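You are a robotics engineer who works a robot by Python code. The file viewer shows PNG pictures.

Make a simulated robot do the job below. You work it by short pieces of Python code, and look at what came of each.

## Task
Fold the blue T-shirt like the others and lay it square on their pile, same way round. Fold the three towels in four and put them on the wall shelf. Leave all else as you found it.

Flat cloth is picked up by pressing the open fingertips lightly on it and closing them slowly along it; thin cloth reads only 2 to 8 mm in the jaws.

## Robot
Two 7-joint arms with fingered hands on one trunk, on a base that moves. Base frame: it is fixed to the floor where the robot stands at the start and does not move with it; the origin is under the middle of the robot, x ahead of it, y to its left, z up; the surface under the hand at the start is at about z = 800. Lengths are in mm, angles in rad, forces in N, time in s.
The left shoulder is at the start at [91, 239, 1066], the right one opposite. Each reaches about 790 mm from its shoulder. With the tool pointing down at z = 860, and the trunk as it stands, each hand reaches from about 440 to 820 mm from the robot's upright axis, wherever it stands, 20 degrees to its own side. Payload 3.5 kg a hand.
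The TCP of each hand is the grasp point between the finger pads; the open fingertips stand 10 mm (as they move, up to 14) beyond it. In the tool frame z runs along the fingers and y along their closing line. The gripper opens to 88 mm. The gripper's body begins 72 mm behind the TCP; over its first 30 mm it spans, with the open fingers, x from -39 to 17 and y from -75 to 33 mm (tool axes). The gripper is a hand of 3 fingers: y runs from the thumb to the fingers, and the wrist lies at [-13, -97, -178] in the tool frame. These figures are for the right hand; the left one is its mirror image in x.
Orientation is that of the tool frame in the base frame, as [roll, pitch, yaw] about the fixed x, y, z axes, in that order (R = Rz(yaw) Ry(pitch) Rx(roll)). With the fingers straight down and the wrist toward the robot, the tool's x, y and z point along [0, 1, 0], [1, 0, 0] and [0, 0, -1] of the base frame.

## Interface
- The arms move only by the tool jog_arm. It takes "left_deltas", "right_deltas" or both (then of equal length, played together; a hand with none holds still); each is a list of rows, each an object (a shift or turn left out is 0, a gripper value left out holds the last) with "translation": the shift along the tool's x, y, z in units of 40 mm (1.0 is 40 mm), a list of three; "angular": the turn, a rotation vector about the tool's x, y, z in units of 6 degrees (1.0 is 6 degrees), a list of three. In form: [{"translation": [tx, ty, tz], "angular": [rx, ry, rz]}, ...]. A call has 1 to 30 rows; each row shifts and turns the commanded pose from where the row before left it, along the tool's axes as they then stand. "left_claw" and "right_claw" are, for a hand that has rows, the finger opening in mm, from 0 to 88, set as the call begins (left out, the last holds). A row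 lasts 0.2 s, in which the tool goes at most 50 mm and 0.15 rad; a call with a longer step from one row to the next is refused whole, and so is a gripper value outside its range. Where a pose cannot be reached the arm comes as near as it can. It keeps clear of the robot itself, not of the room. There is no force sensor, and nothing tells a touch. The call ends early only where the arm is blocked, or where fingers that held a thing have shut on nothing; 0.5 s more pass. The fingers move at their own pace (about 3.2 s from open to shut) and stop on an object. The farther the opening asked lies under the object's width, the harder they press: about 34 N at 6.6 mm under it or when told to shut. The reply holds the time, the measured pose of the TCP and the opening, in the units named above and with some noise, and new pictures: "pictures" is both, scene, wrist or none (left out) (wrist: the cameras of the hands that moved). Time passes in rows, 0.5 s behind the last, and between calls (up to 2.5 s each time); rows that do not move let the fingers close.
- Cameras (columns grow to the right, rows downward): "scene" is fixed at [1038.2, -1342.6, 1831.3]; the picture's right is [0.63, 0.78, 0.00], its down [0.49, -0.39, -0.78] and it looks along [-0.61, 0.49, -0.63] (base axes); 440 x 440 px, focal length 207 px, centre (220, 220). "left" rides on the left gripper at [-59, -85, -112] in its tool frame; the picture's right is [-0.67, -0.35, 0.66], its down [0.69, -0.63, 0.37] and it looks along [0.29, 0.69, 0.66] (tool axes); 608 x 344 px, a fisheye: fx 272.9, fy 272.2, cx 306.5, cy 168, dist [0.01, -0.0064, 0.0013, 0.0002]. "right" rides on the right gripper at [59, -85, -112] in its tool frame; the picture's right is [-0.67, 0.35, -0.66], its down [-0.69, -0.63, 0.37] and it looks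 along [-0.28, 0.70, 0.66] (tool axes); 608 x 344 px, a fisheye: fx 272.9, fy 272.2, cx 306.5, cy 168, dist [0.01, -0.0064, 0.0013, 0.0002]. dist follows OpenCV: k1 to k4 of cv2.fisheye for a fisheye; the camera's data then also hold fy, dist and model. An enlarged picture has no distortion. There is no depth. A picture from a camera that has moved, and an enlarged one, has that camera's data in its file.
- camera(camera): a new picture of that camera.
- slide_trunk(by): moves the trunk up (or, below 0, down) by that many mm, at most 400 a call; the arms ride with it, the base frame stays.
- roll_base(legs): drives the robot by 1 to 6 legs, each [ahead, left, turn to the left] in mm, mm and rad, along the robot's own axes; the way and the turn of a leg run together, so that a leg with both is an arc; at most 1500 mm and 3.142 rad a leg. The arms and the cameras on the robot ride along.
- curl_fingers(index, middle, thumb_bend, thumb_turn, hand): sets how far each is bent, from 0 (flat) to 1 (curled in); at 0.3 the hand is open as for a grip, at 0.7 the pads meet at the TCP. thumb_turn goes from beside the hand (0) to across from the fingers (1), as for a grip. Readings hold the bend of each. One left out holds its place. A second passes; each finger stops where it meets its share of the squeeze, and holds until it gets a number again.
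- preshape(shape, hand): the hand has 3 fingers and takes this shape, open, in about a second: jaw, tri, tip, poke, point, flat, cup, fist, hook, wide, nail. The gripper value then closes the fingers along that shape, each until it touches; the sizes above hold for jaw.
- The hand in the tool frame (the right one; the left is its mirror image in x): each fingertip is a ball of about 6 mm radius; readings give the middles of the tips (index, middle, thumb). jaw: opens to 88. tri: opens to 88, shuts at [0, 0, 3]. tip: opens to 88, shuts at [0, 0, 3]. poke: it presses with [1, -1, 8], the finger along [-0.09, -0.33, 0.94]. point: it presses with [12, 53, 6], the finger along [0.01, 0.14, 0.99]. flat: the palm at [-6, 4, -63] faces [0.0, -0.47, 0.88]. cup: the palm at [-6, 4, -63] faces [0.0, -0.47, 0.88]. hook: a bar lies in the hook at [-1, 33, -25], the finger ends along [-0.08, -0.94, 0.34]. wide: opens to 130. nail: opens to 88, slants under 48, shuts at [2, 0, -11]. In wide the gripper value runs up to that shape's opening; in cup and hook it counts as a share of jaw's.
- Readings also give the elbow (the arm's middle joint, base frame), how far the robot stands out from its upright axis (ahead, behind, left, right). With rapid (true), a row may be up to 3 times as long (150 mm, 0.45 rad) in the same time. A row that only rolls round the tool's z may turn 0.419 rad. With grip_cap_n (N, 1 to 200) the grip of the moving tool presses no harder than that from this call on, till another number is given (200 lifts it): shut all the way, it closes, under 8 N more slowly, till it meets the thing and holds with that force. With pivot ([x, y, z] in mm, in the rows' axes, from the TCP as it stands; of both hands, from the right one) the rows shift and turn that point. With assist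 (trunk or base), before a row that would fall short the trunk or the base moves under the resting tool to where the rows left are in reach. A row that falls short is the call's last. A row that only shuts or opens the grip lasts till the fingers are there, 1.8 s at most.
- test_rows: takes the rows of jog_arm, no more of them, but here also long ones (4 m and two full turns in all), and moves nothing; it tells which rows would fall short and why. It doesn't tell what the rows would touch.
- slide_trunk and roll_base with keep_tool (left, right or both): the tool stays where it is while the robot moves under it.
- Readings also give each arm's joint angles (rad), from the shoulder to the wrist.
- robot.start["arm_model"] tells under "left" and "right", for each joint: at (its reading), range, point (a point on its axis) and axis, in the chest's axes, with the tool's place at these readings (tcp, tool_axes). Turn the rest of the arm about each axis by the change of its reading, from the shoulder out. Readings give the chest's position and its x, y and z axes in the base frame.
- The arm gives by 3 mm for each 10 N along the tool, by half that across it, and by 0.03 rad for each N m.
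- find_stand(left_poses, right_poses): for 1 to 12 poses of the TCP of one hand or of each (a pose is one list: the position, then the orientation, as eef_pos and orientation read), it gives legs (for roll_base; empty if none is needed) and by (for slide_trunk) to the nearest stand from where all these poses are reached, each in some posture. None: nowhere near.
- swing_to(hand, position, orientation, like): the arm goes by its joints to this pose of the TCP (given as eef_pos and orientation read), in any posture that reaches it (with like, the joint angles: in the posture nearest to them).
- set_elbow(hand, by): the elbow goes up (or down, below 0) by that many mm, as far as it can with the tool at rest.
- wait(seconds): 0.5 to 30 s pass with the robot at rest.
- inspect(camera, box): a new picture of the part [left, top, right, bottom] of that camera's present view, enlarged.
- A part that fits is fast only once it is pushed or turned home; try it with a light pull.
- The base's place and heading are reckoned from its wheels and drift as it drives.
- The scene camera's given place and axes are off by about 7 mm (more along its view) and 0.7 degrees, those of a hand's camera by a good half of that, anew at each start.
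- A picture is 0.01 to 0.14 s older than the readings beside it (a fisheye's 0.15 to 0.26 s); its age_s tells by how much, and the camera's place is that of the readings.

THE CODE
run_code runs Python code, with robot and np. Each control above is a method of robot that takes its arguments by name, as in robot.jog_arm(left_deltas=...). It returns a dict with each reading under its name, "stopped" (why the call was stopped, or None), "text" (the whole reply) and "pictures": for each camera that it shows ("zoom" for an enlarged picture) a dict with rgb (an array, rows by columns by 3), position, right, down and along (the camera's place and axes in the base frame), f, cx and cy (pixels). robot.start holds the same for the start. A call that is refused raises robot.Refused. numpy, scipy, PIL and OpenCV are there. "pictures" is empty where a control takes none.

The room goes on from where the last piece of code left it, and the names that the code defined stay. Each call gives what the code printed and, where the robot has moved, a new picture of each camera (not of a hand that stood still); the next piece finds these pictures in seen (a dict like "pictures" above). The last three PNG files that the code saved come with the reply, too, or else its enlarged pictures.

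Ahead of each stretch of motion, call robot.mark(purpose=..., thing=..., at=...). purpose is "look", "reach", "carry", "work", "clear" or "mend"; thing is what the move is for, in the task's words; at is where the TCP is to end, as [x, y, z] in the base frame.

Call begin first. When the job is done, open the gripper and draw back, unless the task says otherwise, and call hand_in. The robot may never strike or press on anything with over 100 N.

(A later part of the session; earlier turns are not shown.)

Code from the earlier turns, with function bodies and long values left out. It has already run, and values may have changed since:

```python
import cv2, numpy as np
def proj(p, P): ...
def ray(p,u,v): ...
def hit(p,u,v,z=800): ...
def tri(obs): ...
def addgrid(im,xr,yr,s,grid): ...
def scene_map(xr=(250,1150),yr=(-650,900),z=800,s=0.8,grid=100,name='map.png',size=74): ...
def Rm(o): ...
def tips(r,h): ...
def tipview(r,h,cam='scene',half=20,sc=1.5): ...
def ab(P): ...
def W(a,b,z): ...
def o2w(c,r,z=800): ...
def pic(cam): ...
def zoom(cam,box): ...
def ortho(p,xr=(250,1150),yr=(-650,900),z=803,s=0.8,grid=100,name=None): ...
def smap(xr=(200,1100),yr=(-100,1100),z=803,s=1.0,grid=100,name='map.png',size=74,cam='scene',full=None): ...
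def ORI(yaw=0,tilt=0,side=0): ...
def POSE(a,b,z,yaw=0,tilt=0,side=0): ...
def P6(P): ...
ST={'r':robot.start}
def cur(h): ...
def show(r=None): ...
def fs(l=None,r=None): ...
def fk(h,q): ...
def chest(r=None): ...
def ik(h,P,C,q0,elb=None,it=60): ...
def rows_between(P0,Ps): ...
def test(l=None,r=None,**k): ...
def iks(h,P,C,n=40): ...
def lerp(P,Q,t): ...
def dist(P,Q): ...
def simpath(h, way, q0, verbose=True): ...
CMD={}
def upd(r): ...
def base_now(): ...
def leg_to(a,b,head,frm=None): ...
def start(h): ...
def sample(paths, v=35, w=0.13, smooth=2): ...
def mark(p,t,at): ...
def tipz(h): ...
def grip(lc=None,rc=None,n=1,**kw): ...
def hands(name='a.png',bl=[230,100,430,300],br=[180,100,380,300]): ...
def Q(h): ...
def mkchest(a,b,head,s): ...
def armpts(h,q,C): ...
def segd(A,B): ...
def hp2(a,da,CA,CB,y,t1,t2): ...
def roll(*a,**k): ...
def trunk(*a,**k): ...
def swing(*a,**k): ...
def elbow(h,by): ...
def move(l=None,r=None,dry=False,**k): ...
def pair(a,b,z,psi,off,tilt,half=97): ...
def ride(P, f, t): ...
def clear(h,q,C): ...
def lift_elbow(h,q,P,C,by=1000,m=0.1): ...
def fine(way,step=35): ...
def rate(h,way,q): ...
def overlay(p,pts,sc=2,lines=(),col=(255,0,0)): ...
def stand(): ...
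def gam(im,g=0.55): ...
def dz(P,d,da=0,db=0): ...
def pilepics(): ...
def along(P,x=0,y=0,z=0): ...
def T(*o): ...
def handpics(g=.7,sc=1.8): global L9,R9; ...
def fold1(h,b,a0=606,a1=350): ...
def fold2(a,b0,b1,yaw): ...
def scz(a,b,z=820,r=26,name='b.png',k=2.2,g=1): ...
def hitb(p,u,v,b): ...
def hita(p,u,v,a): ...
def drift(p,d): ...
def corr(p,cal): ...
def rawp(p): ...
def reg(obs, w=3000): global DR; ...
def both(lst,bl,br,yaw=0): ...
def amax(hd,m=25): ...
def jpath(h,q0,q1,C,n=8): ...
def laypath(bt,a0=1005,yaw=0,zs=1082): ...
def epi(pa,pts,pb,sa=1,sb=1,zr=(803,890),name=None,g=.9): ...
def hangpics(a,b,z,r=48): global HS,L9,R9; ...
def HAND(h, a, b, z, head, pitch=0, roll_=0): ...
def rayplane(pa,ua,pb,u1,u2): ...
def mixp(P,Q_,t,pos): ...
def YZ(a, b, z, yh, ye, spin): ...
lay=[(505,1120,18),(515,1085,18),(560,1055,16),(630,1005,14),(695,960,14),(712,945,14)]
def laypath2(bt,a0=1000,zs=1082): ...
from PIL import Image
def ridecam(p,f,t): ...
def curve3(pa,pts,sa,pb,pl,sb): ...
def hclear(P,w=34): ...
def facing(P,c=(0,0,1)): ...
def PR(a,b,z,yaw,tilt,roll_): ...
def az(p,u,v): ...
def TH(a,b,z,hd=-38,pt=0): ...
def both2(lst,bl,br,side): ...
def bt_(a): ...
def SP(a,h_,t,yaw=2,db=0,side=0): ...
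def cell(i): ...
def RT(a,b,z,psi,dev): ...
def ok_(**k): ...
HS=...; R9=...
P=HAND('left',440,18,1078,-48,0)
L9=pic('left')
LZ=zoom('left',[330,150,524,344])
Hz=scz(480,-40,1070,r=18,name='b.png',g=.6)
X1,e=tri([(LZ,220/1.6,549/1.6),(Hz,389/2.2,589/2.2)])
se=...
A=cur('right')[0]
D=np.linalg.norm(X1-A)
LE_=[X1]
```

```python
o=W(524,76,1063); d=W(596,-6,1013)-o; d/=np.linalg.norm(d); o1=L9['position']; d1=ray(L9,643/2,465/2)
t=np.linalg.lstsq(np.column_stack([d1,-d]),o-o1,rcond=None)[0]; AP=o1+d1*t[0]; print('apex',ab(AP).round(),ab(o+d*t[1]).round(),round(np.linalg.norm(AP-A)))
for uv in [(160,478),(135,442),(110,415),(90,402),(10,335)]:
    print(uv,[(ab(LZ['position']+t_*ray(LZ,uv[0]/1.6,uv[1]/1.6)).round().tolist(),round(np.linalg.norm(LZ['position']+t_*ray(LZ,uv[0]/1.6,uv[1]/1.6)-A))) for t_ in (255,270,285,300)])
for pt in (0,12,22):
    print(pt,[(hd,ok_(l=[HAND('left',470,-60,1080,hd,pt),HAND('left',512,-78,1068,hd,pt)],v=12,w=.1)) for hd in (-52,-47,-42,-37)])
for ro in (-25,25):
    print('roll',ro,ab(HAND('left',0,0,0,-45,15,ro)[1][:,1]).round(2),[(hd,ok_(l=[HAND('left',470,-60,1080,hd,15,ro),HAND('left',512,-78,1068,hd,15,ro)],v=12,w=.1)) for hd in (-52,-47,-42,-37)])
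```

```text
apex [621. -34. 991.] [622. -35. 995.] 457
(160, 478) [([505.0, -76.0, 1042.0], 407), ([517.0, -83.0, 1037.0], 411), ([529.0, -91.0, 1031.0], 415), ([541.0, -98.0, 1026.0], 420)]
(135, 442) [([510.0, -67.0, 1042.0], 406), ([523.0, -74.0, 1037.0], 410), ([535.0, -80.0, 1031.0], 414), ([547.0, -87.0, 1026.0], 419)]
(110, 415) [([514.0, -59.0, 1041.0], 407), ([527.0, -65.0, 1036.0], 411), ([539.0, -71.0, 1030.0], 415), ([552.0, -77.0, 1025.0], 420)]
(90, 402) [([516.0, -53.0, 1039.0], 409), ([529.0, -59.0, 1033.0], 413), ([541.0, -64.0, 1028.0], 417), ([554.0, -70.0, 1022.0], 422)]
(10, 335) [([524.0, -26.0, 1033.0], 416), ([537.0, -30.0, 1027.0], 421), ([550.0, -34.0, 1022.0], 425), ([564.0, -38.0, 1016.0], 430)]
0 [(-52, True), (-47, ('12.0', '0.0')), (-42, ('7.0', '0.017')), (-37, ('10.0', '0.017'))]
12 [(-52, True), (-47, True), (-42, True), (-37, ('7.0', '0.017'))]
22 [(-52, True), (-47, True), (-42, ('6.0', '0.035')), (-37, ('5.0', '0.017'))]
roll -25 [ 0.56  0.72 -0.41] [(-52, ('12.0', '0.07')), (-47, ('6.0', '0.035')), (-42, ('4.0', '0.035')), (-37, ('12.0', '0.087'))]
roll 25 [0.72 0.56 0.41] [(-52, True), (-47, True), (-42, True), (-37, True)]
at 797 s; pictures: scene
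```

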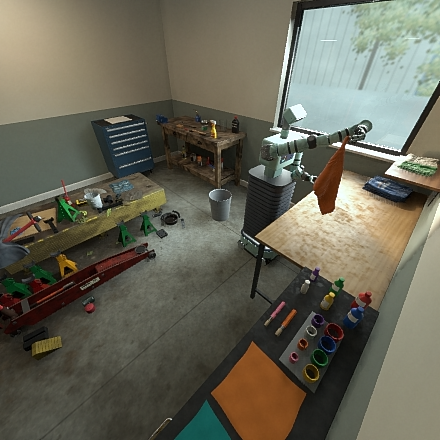

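```python
G=HAND('left',507,-76,1068,-42,13,6)
lw=[HAND('left',452,-28,1080,-46,7,3),HAND('left',473,-68,1077,-45,12,6),G]
print(ok_(l=lw,v=[18,14,9],w=.1))
if ok_(l=lw,v=[18,14,9],w=.1) is True:
    move(l=lw,v=[18,14,9],w=.1); show(); print(tipz('left'))
    LZ=zoom('left',[260,130,440,310]); Image.fromarray(gam(cv2.resize(LZ['rgb'],None,fx=1.6,fy=1.6,interpolation=cv2.INTER_CUBIC),1.1)).save('a.png')
    Hz=scz(490,-70,1065,r=14,name='b.png',g=.6)
```

```text
True
left tcp [ 506.4  -75.  1066.2] zdir [ 0.72 -0.65 -0.23] ydir [0.69 0.72 0.1 ] w 40.8 elbow [258. 244. 999.] q [0.76, -0.12, -1.03, 1.63, -0.27, -1.71, 3.02]
right tcp [ 570.9  -75.1 1444.5] zdir [-0.43 -0.89 -0.16] ydir [ 0.87 -0.45  0.17] w 0.0 elbow [ 328.   -8. 1359.] q [2.07, 0.03, -0.44, 0.25, 0.25, -2.59, 0.8]
base [36. 94.] -0.4 chest [  26.   92. 1224.] bow 3.9 trunk [-299.0, 155.0] t 800.0 stopped None
[[526.7, -59.7, 1073.2], [526.1, -56.9, 1059.5], [490.0, -96.3, 1063.6]]
at 801 s; pictures: scene, left, a.png, b.png
```

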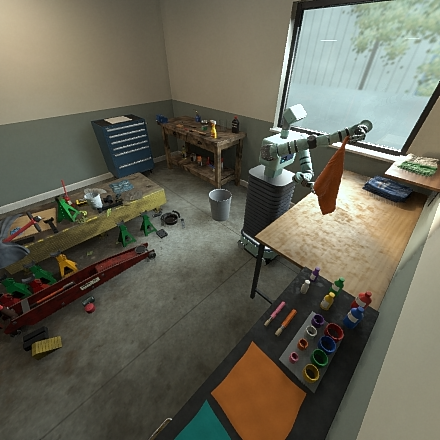

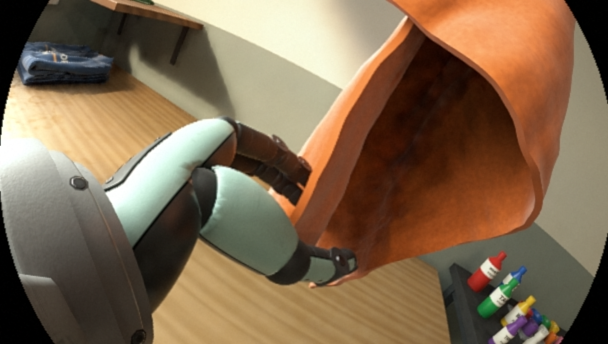

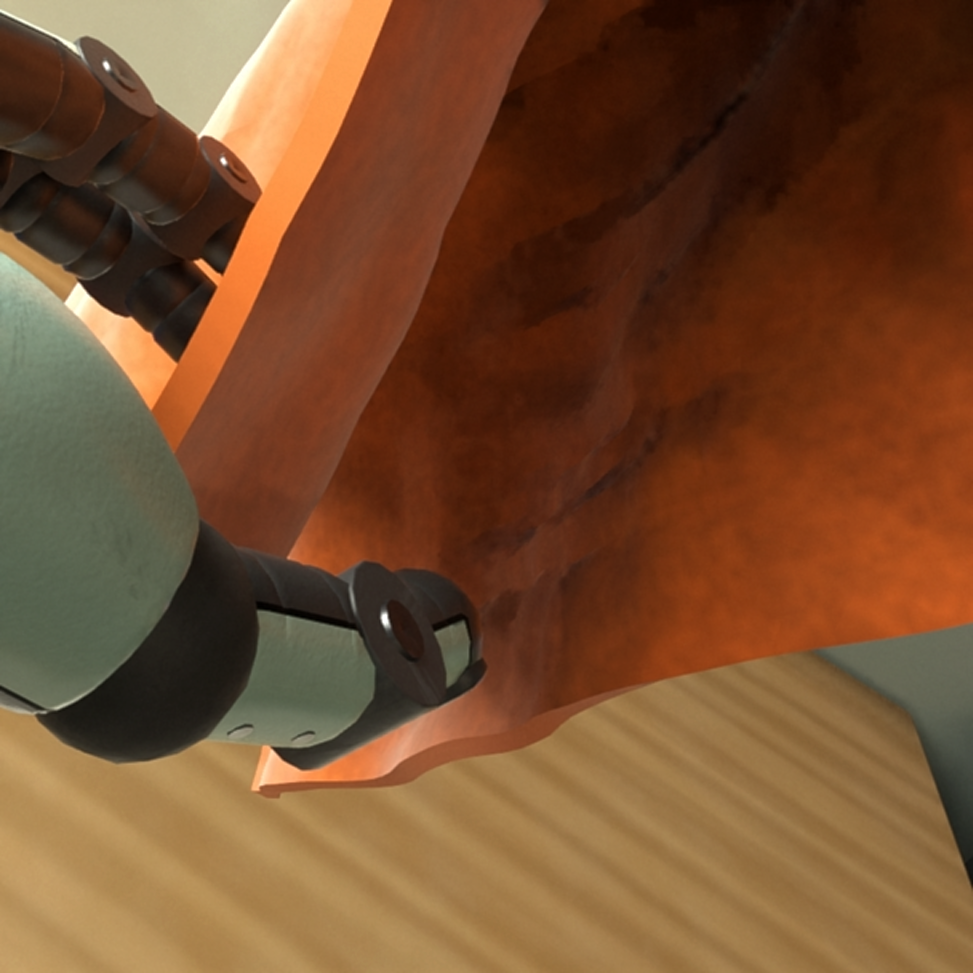

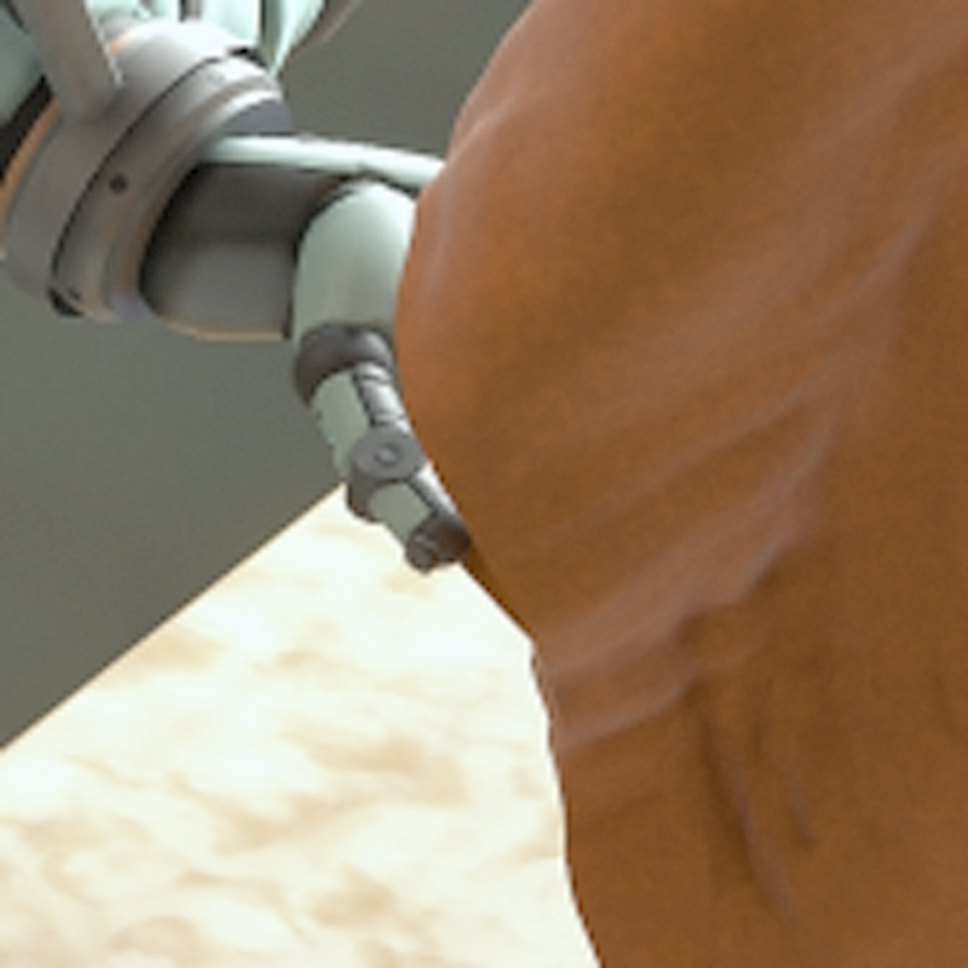

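```python
print([ (cur('left')[1].T@(P_-cur('left')[0])).round().tolist() for P_ in LE_[:5]+se])
print((proj(LZ,np.array(LE_[:6]))*1.6).round().tolist(),(proj(Hz,np.array(se))*2.2).round().tolist())
G2=dz(start('left'),2)
move(l=[G2],hold=8,lc=0,grip_cap_n=15); print(ST['r']['left_fingertips'],ST['r']['left_grip_width'])
LZ=zoom('left',[260,130,440,310]); Image.fromarray(gam(cv2.resize(LZ['rgb'],None,fx=1.6,fy=1.6,interpolation=cv2.INTER_CUBIC),1.1)).save('a.png')
Hz=scz(490,-70,1065,r=14,name='b.png',g=.6)
```

```text
[[14.0, -27.0, -19.0], [9.0, -21.0, -20.0], [-1.0, -14.0, -21.0], [-17.0, -7.0, -23.0], [-35.0, 0.0, -24.0], [17.0, -23.0, -13.0], [19.0, -17.0, -4.0], [21.0, -12.0, 4.0], [23.0, -8.0, 10.0]]
[[165.0, 677.0], [170.0, 599.0], [207.0, 478.0], [283.0, 310.0], [370.0, 137.0], [440.0, -28.0]] [[423.0, 545.0], [462.0, 583.0], [494.0, 617.0], [520.0, 643.0]]
[[-3.8, 4.2, 3.5], [7.7, 2.3, 4.2], [-0.2, -10.5, 4.9]] 0.0
at 804 s; pictures: scene, left, a.png, b.png
```

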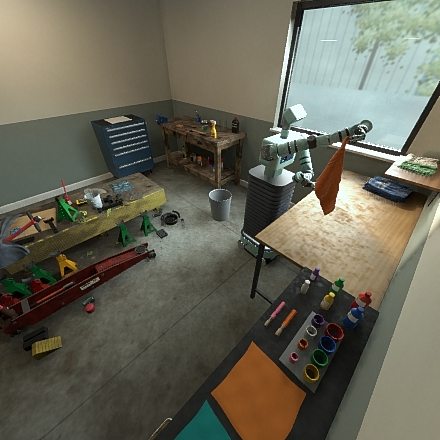

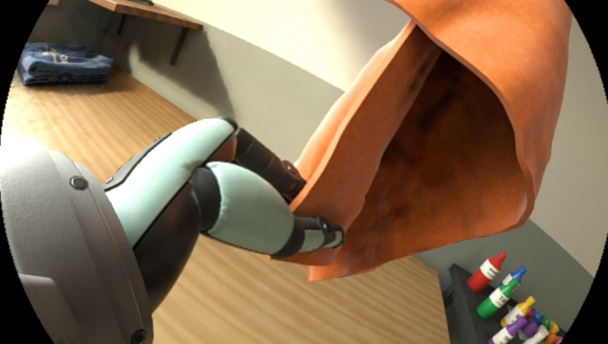

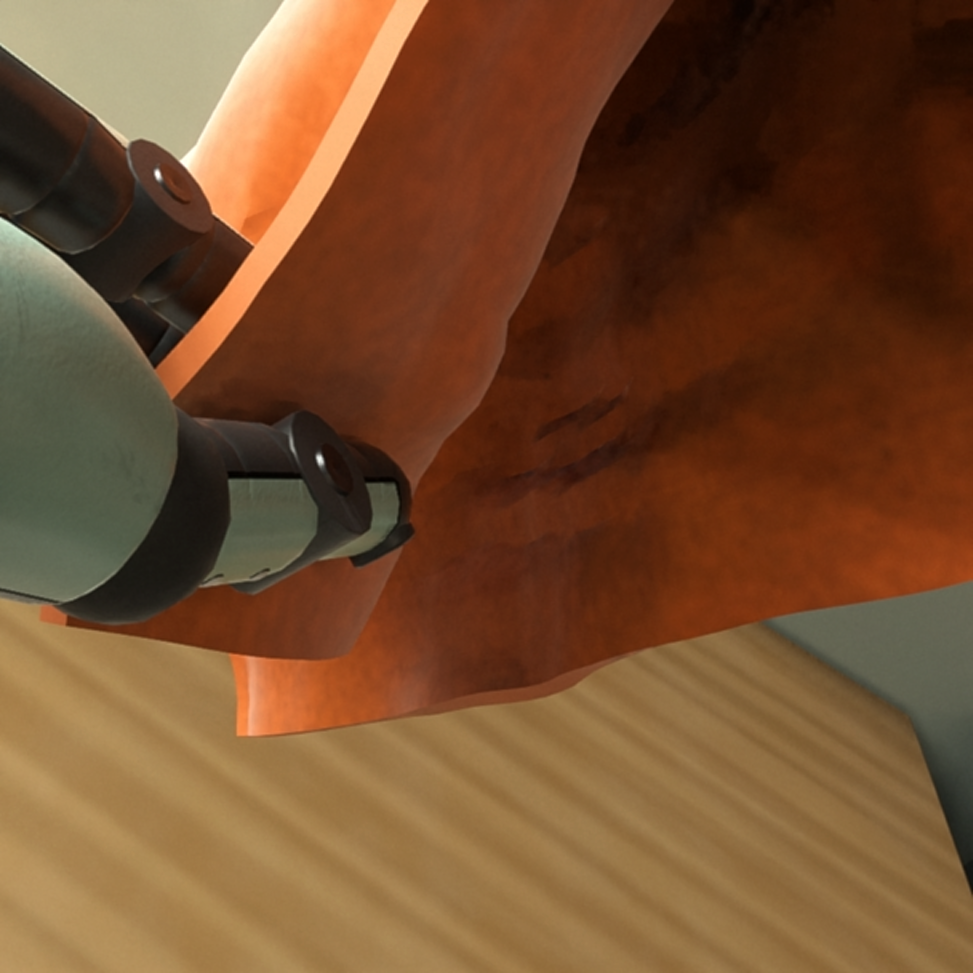

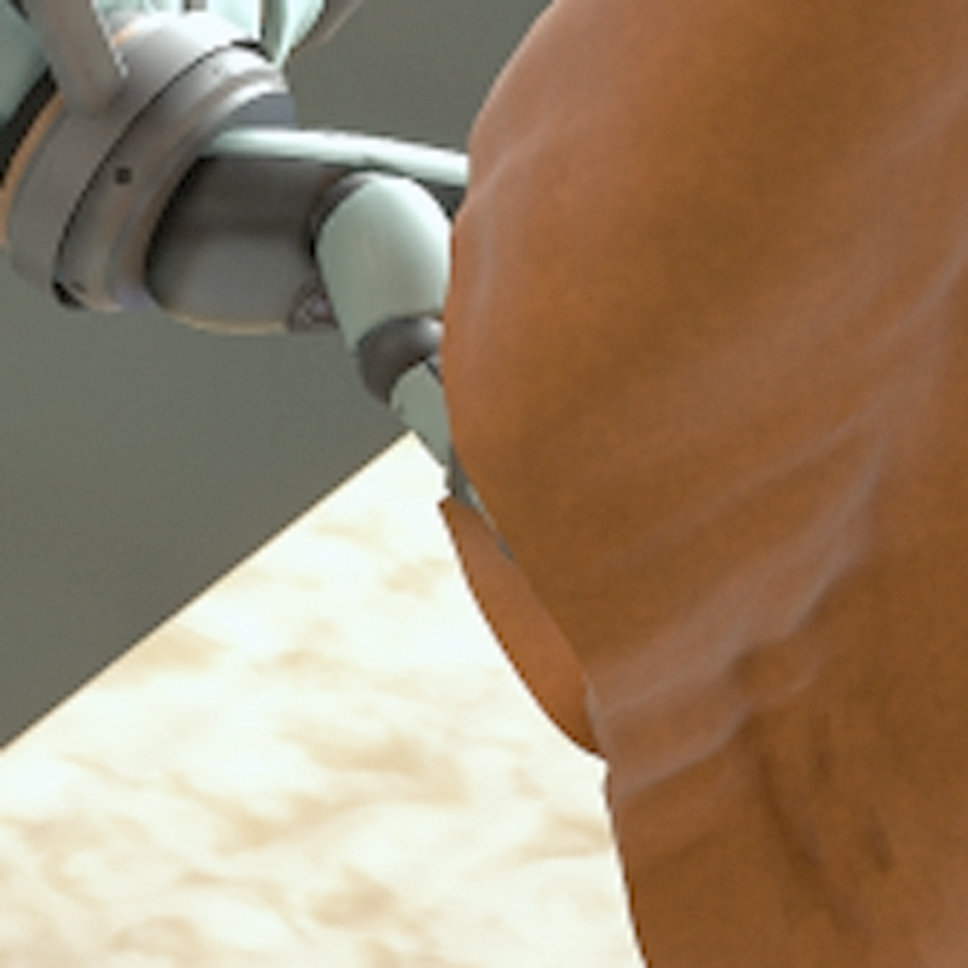

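```python
L0_=start('left'); R0_=start('right')
LE=POSE(560,321,1180,0,22); RE=POSE(560,-57,1180,0,22)
Rm1=POSE(578,-60,1390,-25,56)
lw=[mixp(L0_,LE,.15,(528,30,1075)),mixp(L0_,LE,.35,(548,150,1085)),mixp(L0_,LE,.6,(556,255,1118)),mixp(L0_,LE,.85,(560,306,1152)),LE]
rw=[mixp(R0_,Rm1,.5,(575,-68,1430)),Rm1,mixp(Rm1,RE,.38,(575,-58,1322)),mixp(Rm1,RE,.72,(568,-57,1248)),RE]
print([round(dist(a,b)[0]) for a,b in zip(lw,rw)])
simpath('left',[(start('left'),chest())]+[(P,chest()) for P in lw],Q('left'))
simpath('right',[(start('right'),chest())]+[(P,chest()) for P in rw],Q('right'))
move(lw,rw,dry=True,v=24,w=.12)
print(lay)
```

```text
[371, 372, 374, 376, 378]
  left [ 507.  -76. 1070.] q [ 0.74 -0.14 -0.99  1.61 -0.32 -1.66  2.97] elb [250. 238. 995.] margin 0.03 err 0.4
  left [ 528.   30. 1075.] q [ 0.69  0.17 -0.88  1.96 -0.05 -1.67  2.66] elb [265. 334. 989.] margin 0.12 err 0.0
  left [ 548.  150. 1085.] q [ 0.68  0.55 -0.7   2.19  0.33 -1.64  2.36] elb [ 269.  447. 1024.] margin 0.33 err 0.0
  left [ 556.  255. 1118.] q [ 0.74  0.95 -0.53  2.25  0.78 -1.58  2.04] elb [ 260.  539. 1105.] margin 0.26 err 0.0
  left [ 560.  306. 1152.] q [ 0.89  1.15 -0.52  2.2   1.1  -1.61  1.73] elb [ 259.  567. 1173.] margin 0.27 err 0.0
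  left [ 560.  321. 1180.] q [ 1.03  1.19 -0.55  2.15  1.28 -1.71  1.57] elb [ 268.  566. 1206.] margin 0.34 err 0.0
  right [ 570.  -75. 1445.] q [ 2.08  0.02 -0.5   0.19  0.27 -2.55  0.8 ] elb [ 324.   -4. 1360.] margin 0.16 err 3.1
  right [ 575.  -68. 1430.] q [ 1.7   0.12 -0.26  1.24  0.31 -2.68  1.07] elb [ 373.  -69. 1269.] margin 0.10 err 0.1
  right [ 578.  -60. 1390.] q [ 1.34  0.27 -0.3   1.9   0.29 -2.26  1.32] elb [ 375. -145. 1170.] margin 0.22 err 0.0
  right [ 575.  -58. 1322.] q [ 1.2   0.18 -0.17  1.99  0.49 -2.34  1.23] elb [ 360. -133. 1125.] margin 0.52 err 0.0
  right [ 568.  -57. 1248.] q [ 1.05  0.1  -0.07  2.06  0.66 -2.39  1.16] elb [ 338. -125. 1079.] margin 0.45 err 0.0
  right [ 560.  -57. 1180.] q [ 0.91  0.05 -0.01  2.08  0.81 -2.4   1.1 ] elb [ 312. -126. 1042.] margin 0.43 err 0.0
25 rows: every row is in reach
[(505, 1120, 18), (515, 1085, 18), (560, 1055, 16), (630, 1005, 14), (695, 960, 14), (712, 945, 14)]
at 804 s; pictures: scene
```

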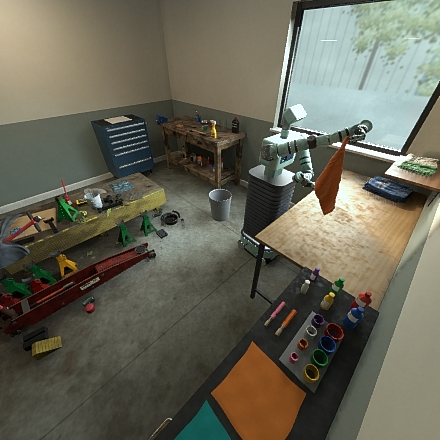

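```python
LE=POSE(535,321,1160,0,20); RE=POSE(535,-57,1160,0,20)
lw[-1]=LE; rw[-1]=RE; lw[-2]=mixp(L0_,LE,.85,(546,306,1140)); rw[-2]=mixp(Rm1,RE,.72,(555,-57,1236))
print([round(dist(a,b)[0]) for a,b in zip(lw,rw)])
mark('work','orange towel',LE)
move(lw,rw,v=24,w=.12,hold=1); show(); hangpics(535,130,1030,r=40)
```

```text
[371, 372, 374, 376, 378]
left tcp [ 534.2  321.9 1159.6] zdir [ 0.34  0.01 -0.94] ydir [ 0.94 -0.    0.34] w 0.0 elbow [ 258.  573. 1196.] q [0.95, 1.2, -0.51, 2.25, 1.31, -1.79, 1.64]
right tcp [ 536.1  -53.6 1159.8] zdir [ 0.34  0.01 -0.94] ydir [0.94 0.   0.34] w 0.0 elbow [ 298. -125. 1026.] q [0.84, 0.04, -0.04, 2.18, 0.9, -2.52, 1.2]
base [36. 94.] -0.4 chest [  25.   94. 1224.] bow 3.9 trunk [-299.0, 155.0] t 810.6 stopped None
at 812 s; pictures: scene, right, left, b.png, c.png
```

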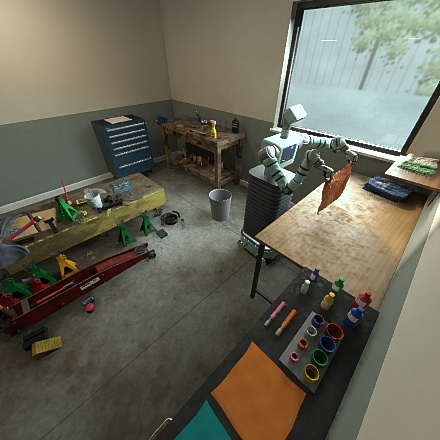

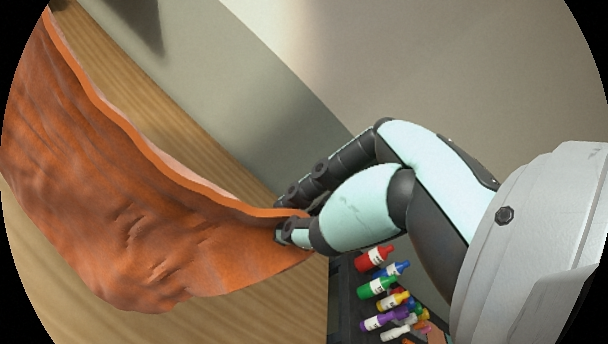

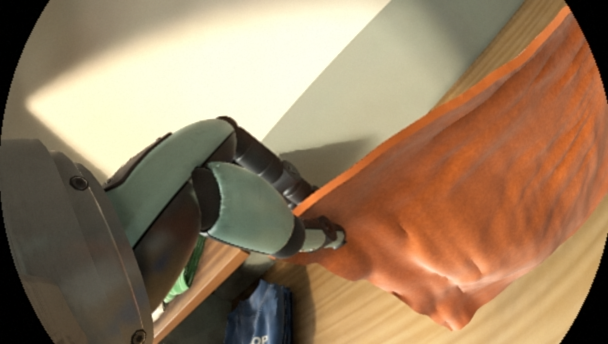

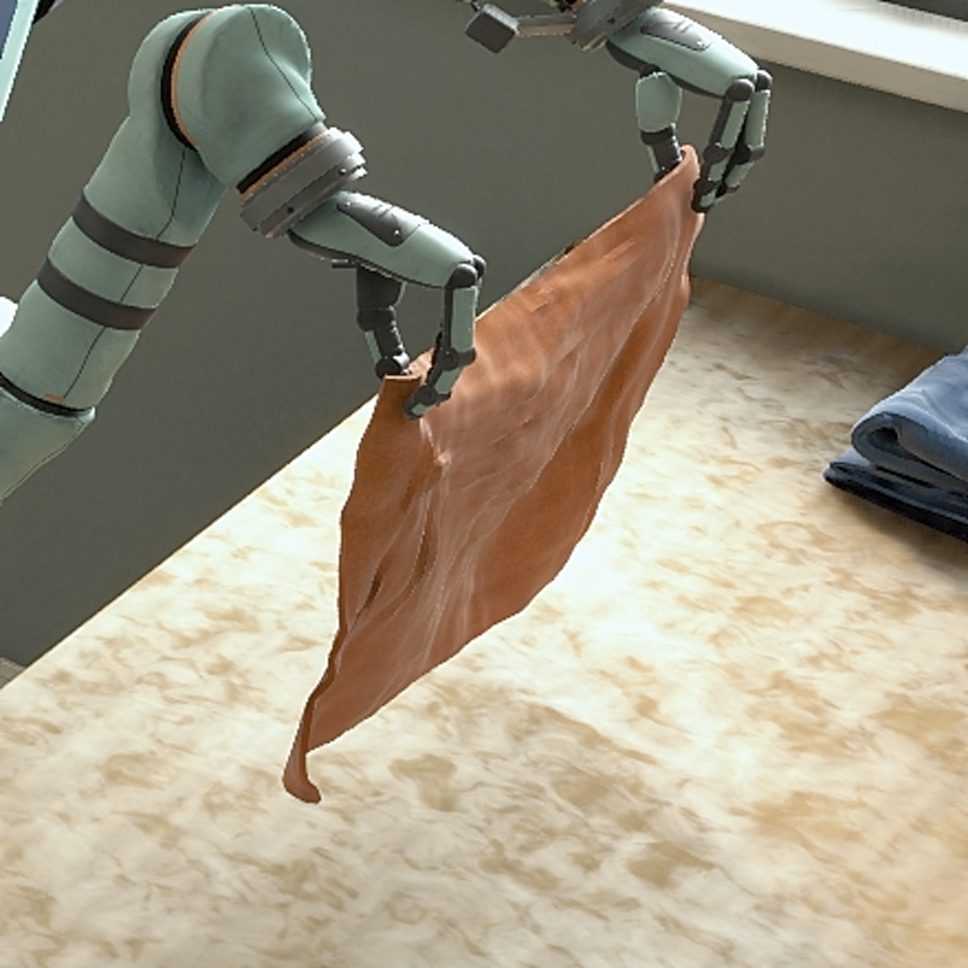

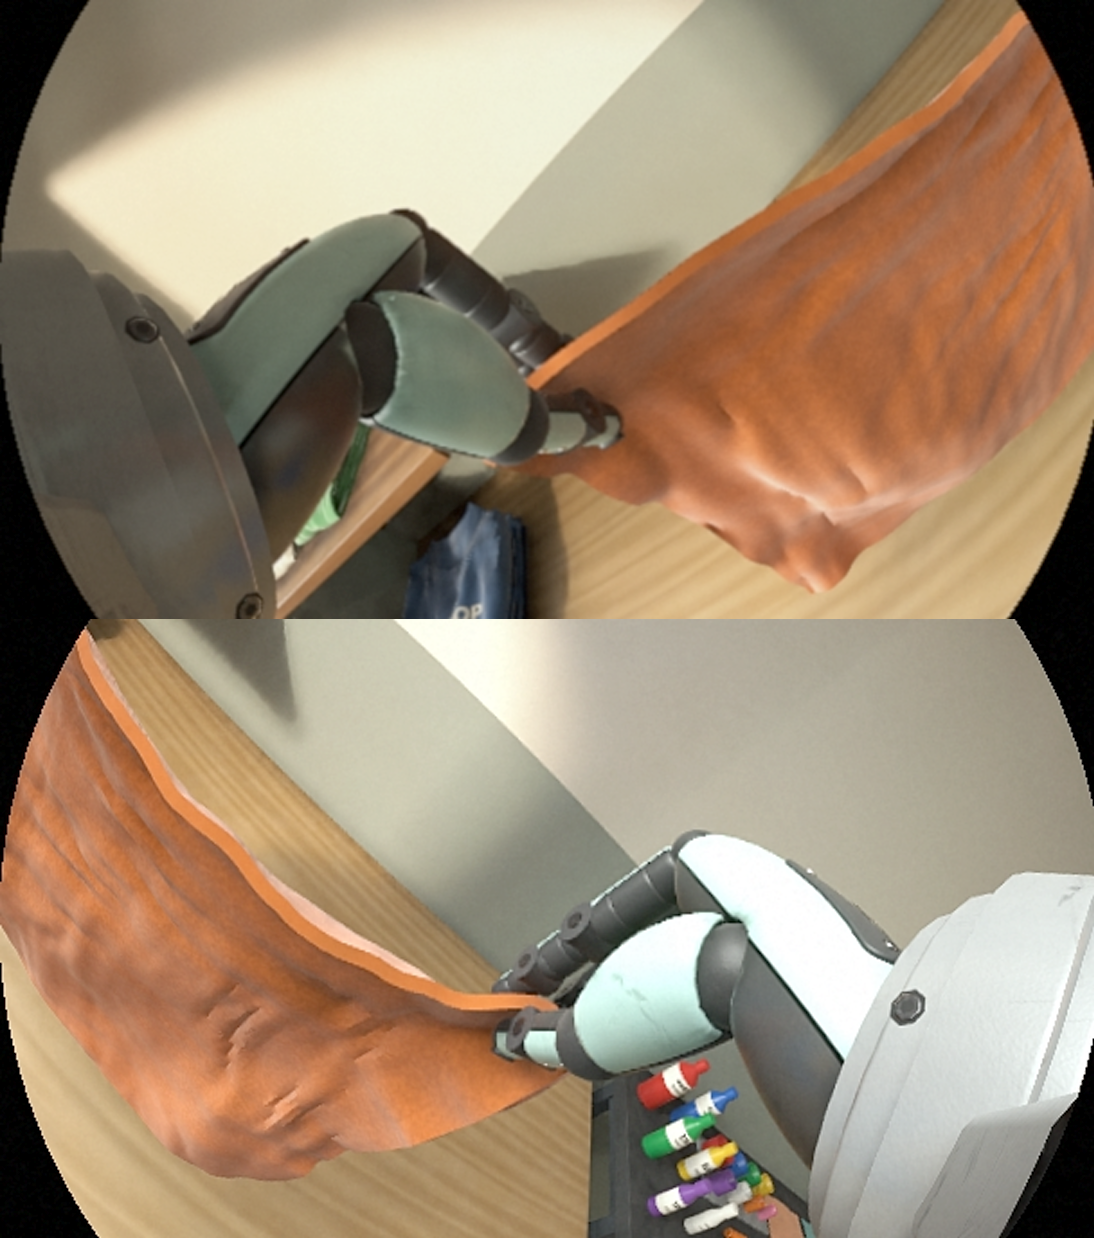

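```python
print('right low',[ab(hitb(HS,318/2.2,798/2.2,b)).round().tolist() for b in (-90,-75,-60)])
print('left low',T((L9,822/1.8,590/1.8),(HS,555/2.2,578/2.2)))
tp=list(tips(ST['r'],'right'))+list(tips(ST['r'],'left'))
Hz=scz(530,-60,900,r=12,name='a.png',g=.6)
Image.fromarray(gam(overlay(HS,tp,sc=2.2),.8)).save('b.png')
lay2=[(503,1115,18),(505,1088,18),(555,1062,16),(630,1008,14),(695,960,14),(712,945,14)]
lw,rw=both(lay2,323,-57); move(lw,rw,dry=True,v=[22,14,20,24,24,14])
```

```text
right low [[560.0, -150.0, 922.0], [557.0, -135.0, 911.0], [555.0, -120.0, 901.0]]
left low ([541.0, 355.0, 868.0], 4.2)
17 rows: every row is in reach
at 812 s; pictures: scene, a.png, b.png
```

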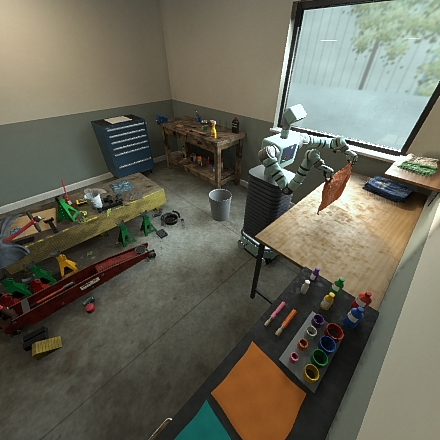

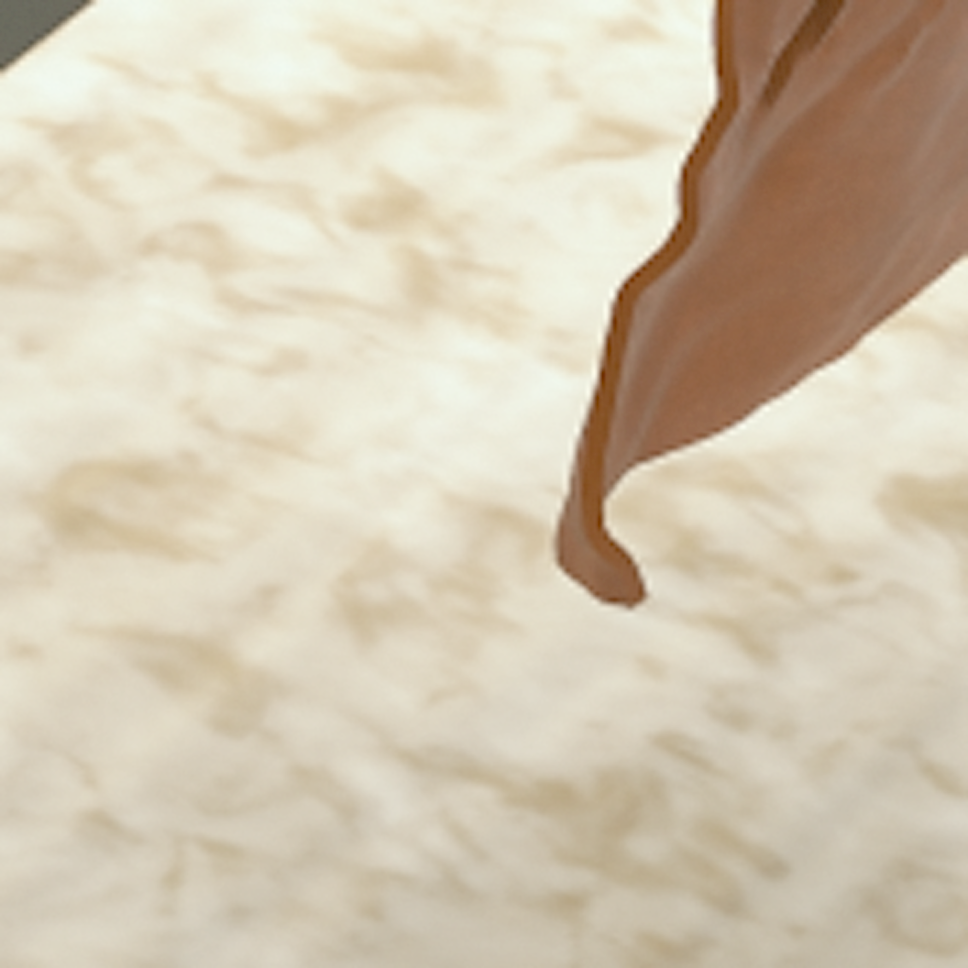

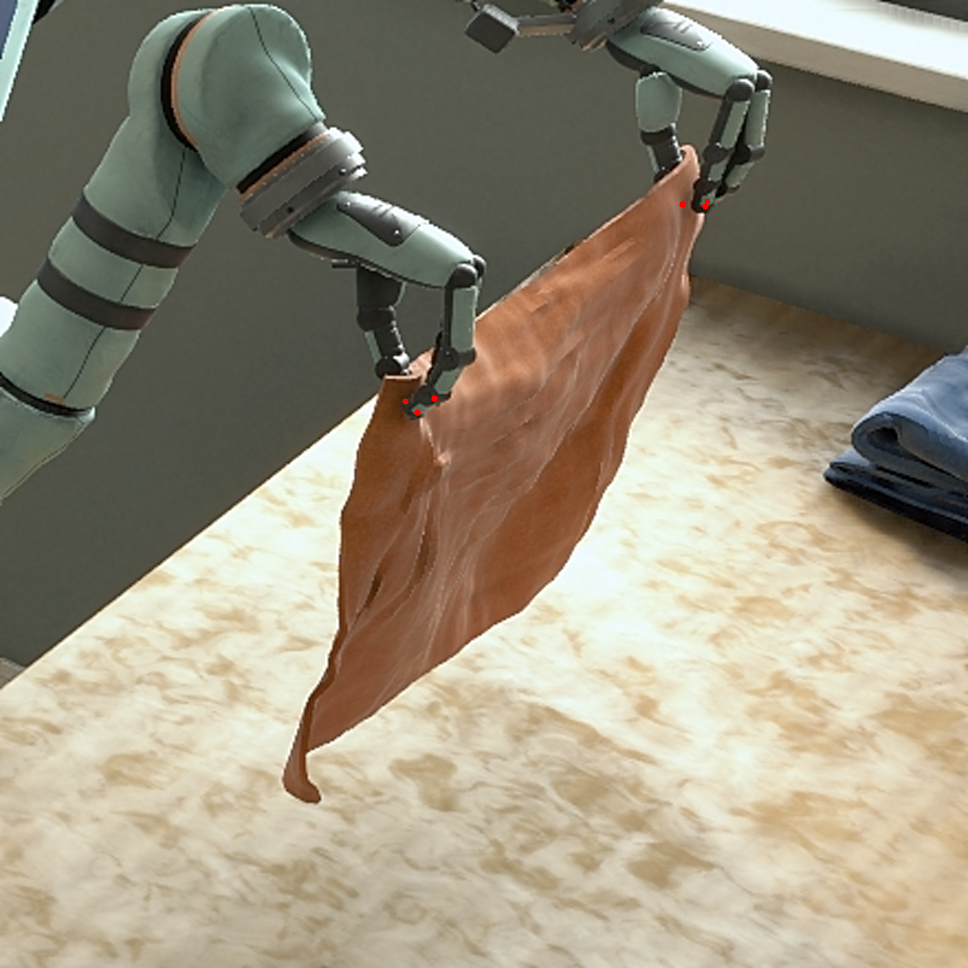

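```python
lay2=[(505,1112,18),(502,1074,18),(552,1049,16),(626,1002,14),(695,959,14),(712,945,14)]
lw,rw=both(lay2,323,-57)
mark('work','orange towel',lw[-1])
move(lw,rw,v=[22,14,18,24,24,14]); show()
HS=scz(600,130,850,r=36,name='b.png',g=.8); handpics(.9)
```

```text
left tcp [711.4 325.4 944.4] zdir [ 0.24  0.01 -0.97] ydir [0.97 0.   0.24] w 0.0 elbow [ 317.  471. 1102.] q [0.94, 0.72, -0.77, 1.27, 0.78, -1.04, 1.06]
right tcp [714.4 -49.5 945.6] zdir [ 0.25  0.01 -0.97] ydir [0.97 0.01 0.25] w 0.0 elbow [ 319. -195. 1057.] q [0.92, 0.34, -0.48, 1.18, 0.53, -1.19, 0.95]
base [36. 94.] -0.4 chest [  27.   93. 1224.] bow 4.0 trunk [-299.0, 155.0] t 817.1 stopped None
at 818 s; pictures: scene, right, left, b.png, c.png
```

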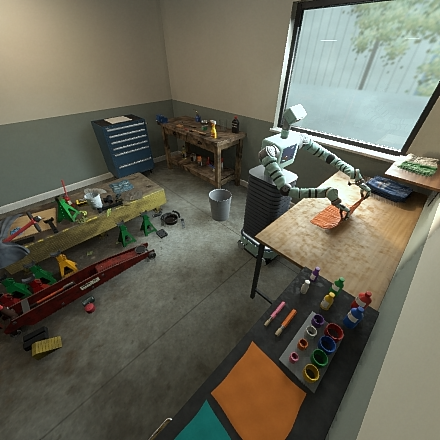

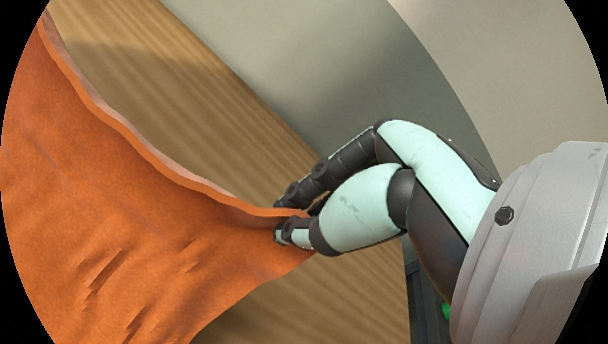

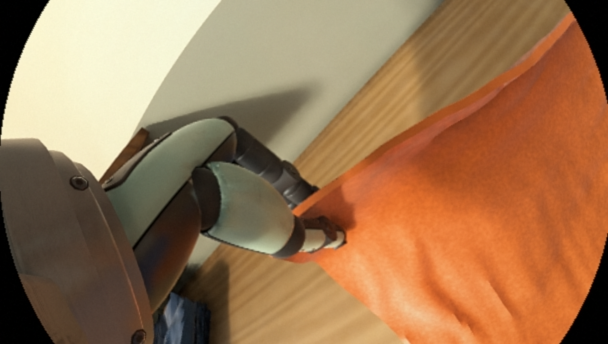

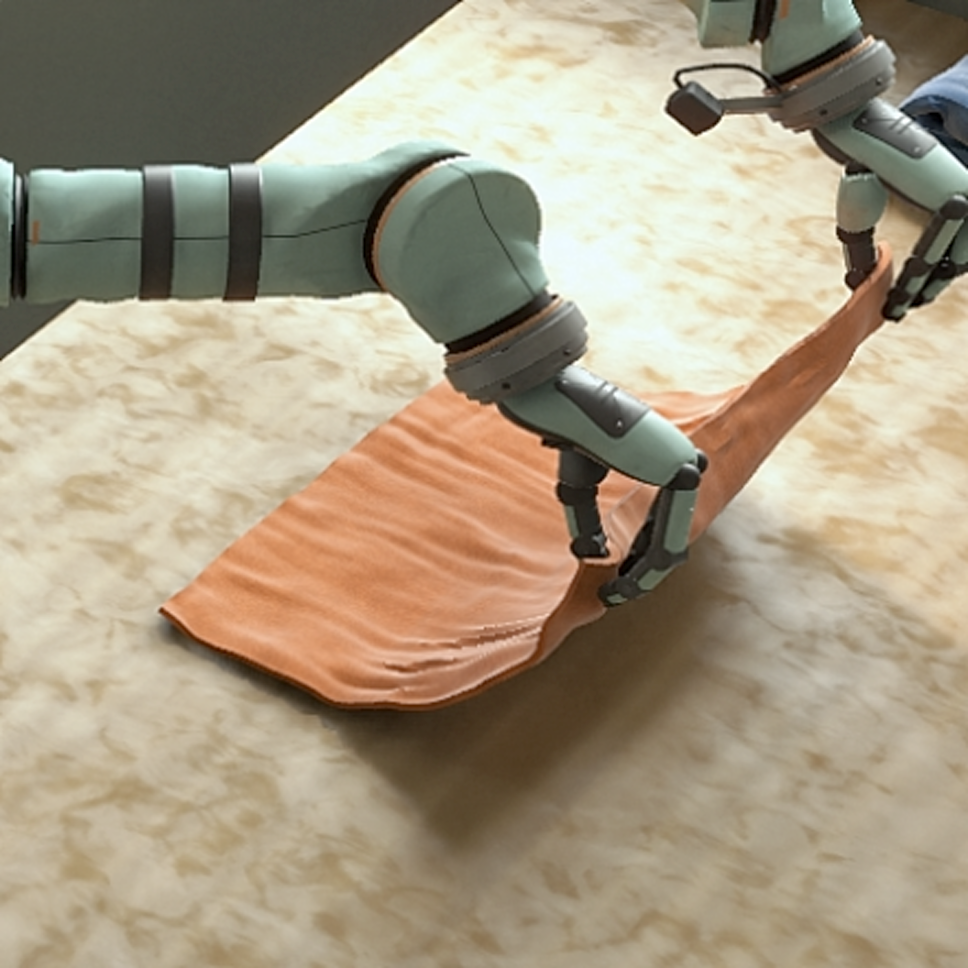

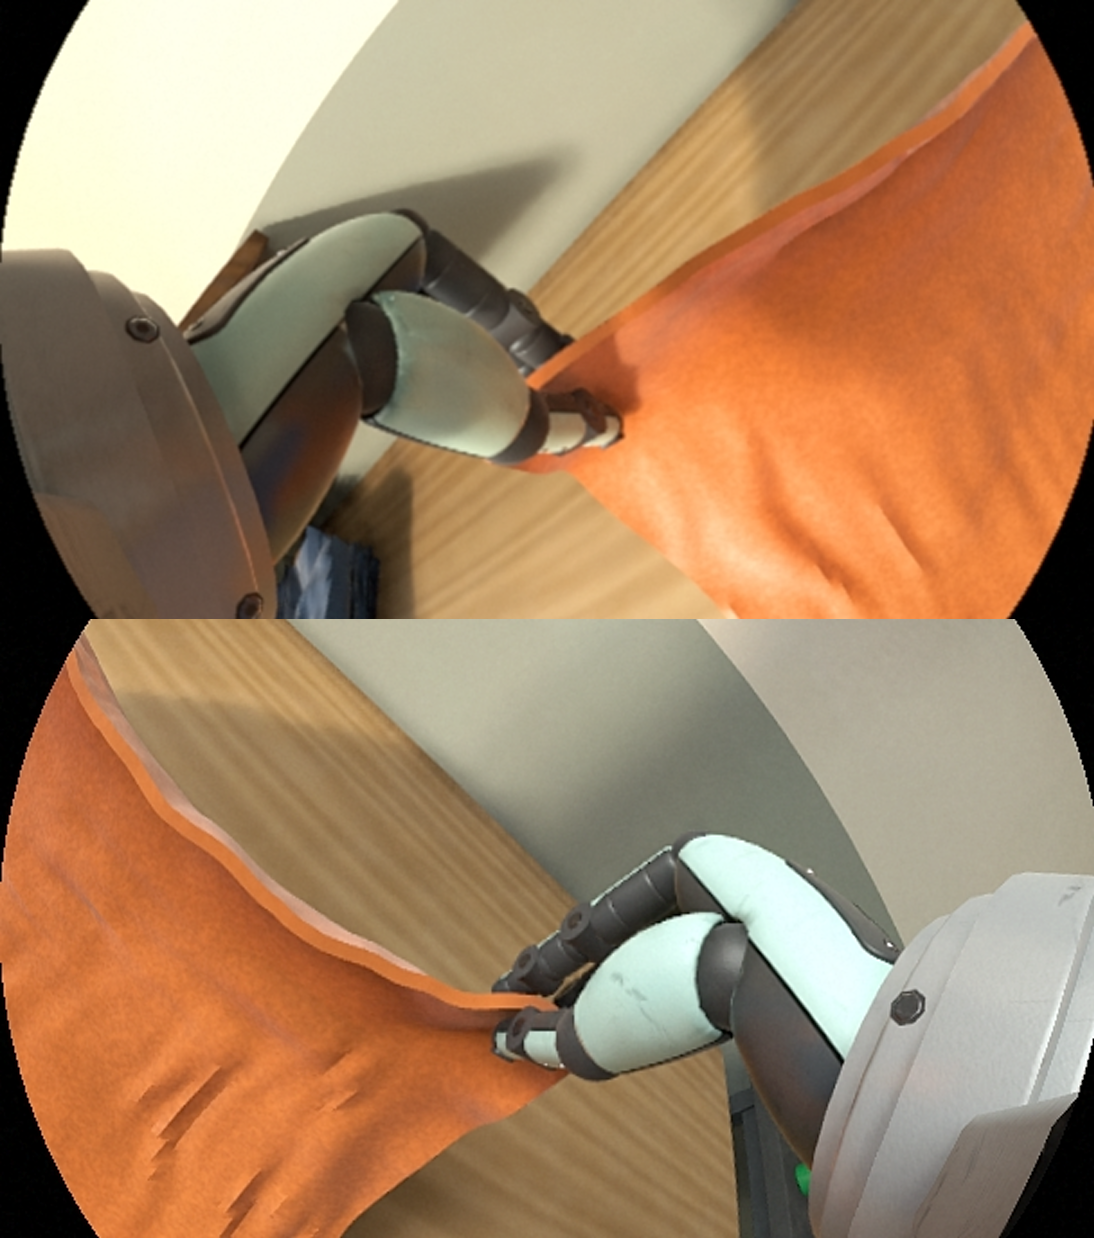

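```python
for uv in [(160,612),(215,552),(280,505),(350,445),(440,384),(200,640),(260,668),(330,705)]:
    print(uv,ab(hit(HS,uv[0]/2.2,uv[1]/2.2,809)).round())
tp=list(tips(ST['r'],'right'))+list(tips(ST['r'],'left'))
print((proj(HS,np.array(tp))*2.2).round().tolist())
print(ab(start('left')[0]).round(),ab(start('right')[0]).round())
Image.fromarray(gam(overlay(HS,tp,sc=2.2),.8)).save('b.png')
```

```text
(160, 612) [512. -65. 809.]
(215, 552) [506.  10. 809.]
(280, 505) [509.  82. 809.]
(350, 445) [508. 172. 809.]
(440, 384) [514. 277. 809.]
(200, 640) [540. -71. 809.]
(260, 668) [575. -68. 809.]
(330, 705) [616. -68. 809.]
[[630.0, 585.0], [614.0, 603.0], [599.0, 585.0], [897.0, 318.0], [899.0, 310.0], [872.0, 309.0]]
[712. 323. 945.] [712. -57. 945.]
at 818 s; pictures: b.png
```

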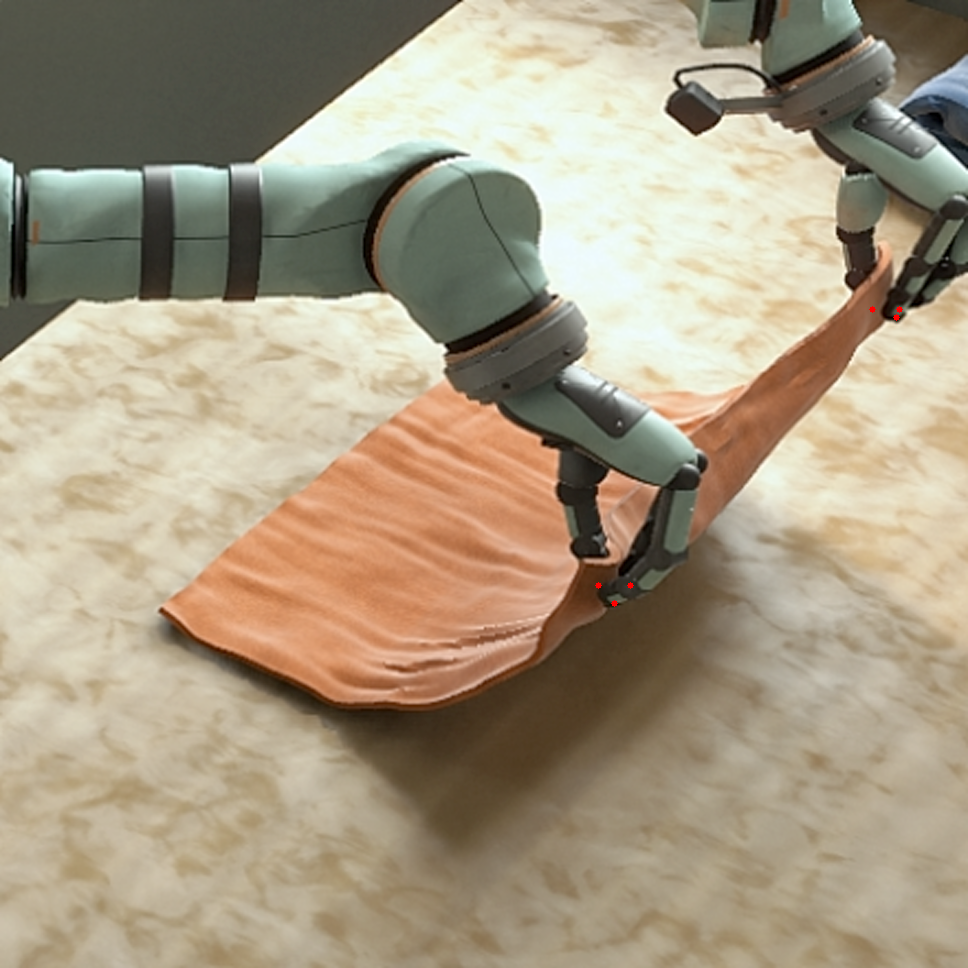

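```python
CMD.clear()
bk=[(688,934,18),(638,911,26),(592,880,33),(562,848,38)]
lw,rw=both(bk,324,-53)
mark('work','orange towel',POSE(536,324,827))
move(lw,rw,v=[14,20,20,14]); show()
HS=scz(570,130,830,r=32,name='b.png',g=.8); handpics(.9)
```

```text
left tcp [561.3 322.7 848.8] zdir [ 0.62 -0.   -0.79] ydir [ 0.79 -0.    0.62] w 0.0 elbow [146. 502. 984.] q [0.24, 0.68, -0.65, 1.74, -0.45, -0.81, 1.64]
right tcp [561.3 -52.2 848.5] zdir [ 0.61  0.   -0.79] ydir [0.79 0.   0.61] w 0.0 elbow [ 144. -237.  944.] q [0.25, 0.36, -0.61, 1.69, -0.48, -0.86, 1.41]
base [36. 94.] -0.4 chest [  24.   93. 1224.] bow 3.8 trunk [-299.0, 155.0] t 820.2 stopped None
at 821 s; pictures: scene, right, left, b.png, c.png
```

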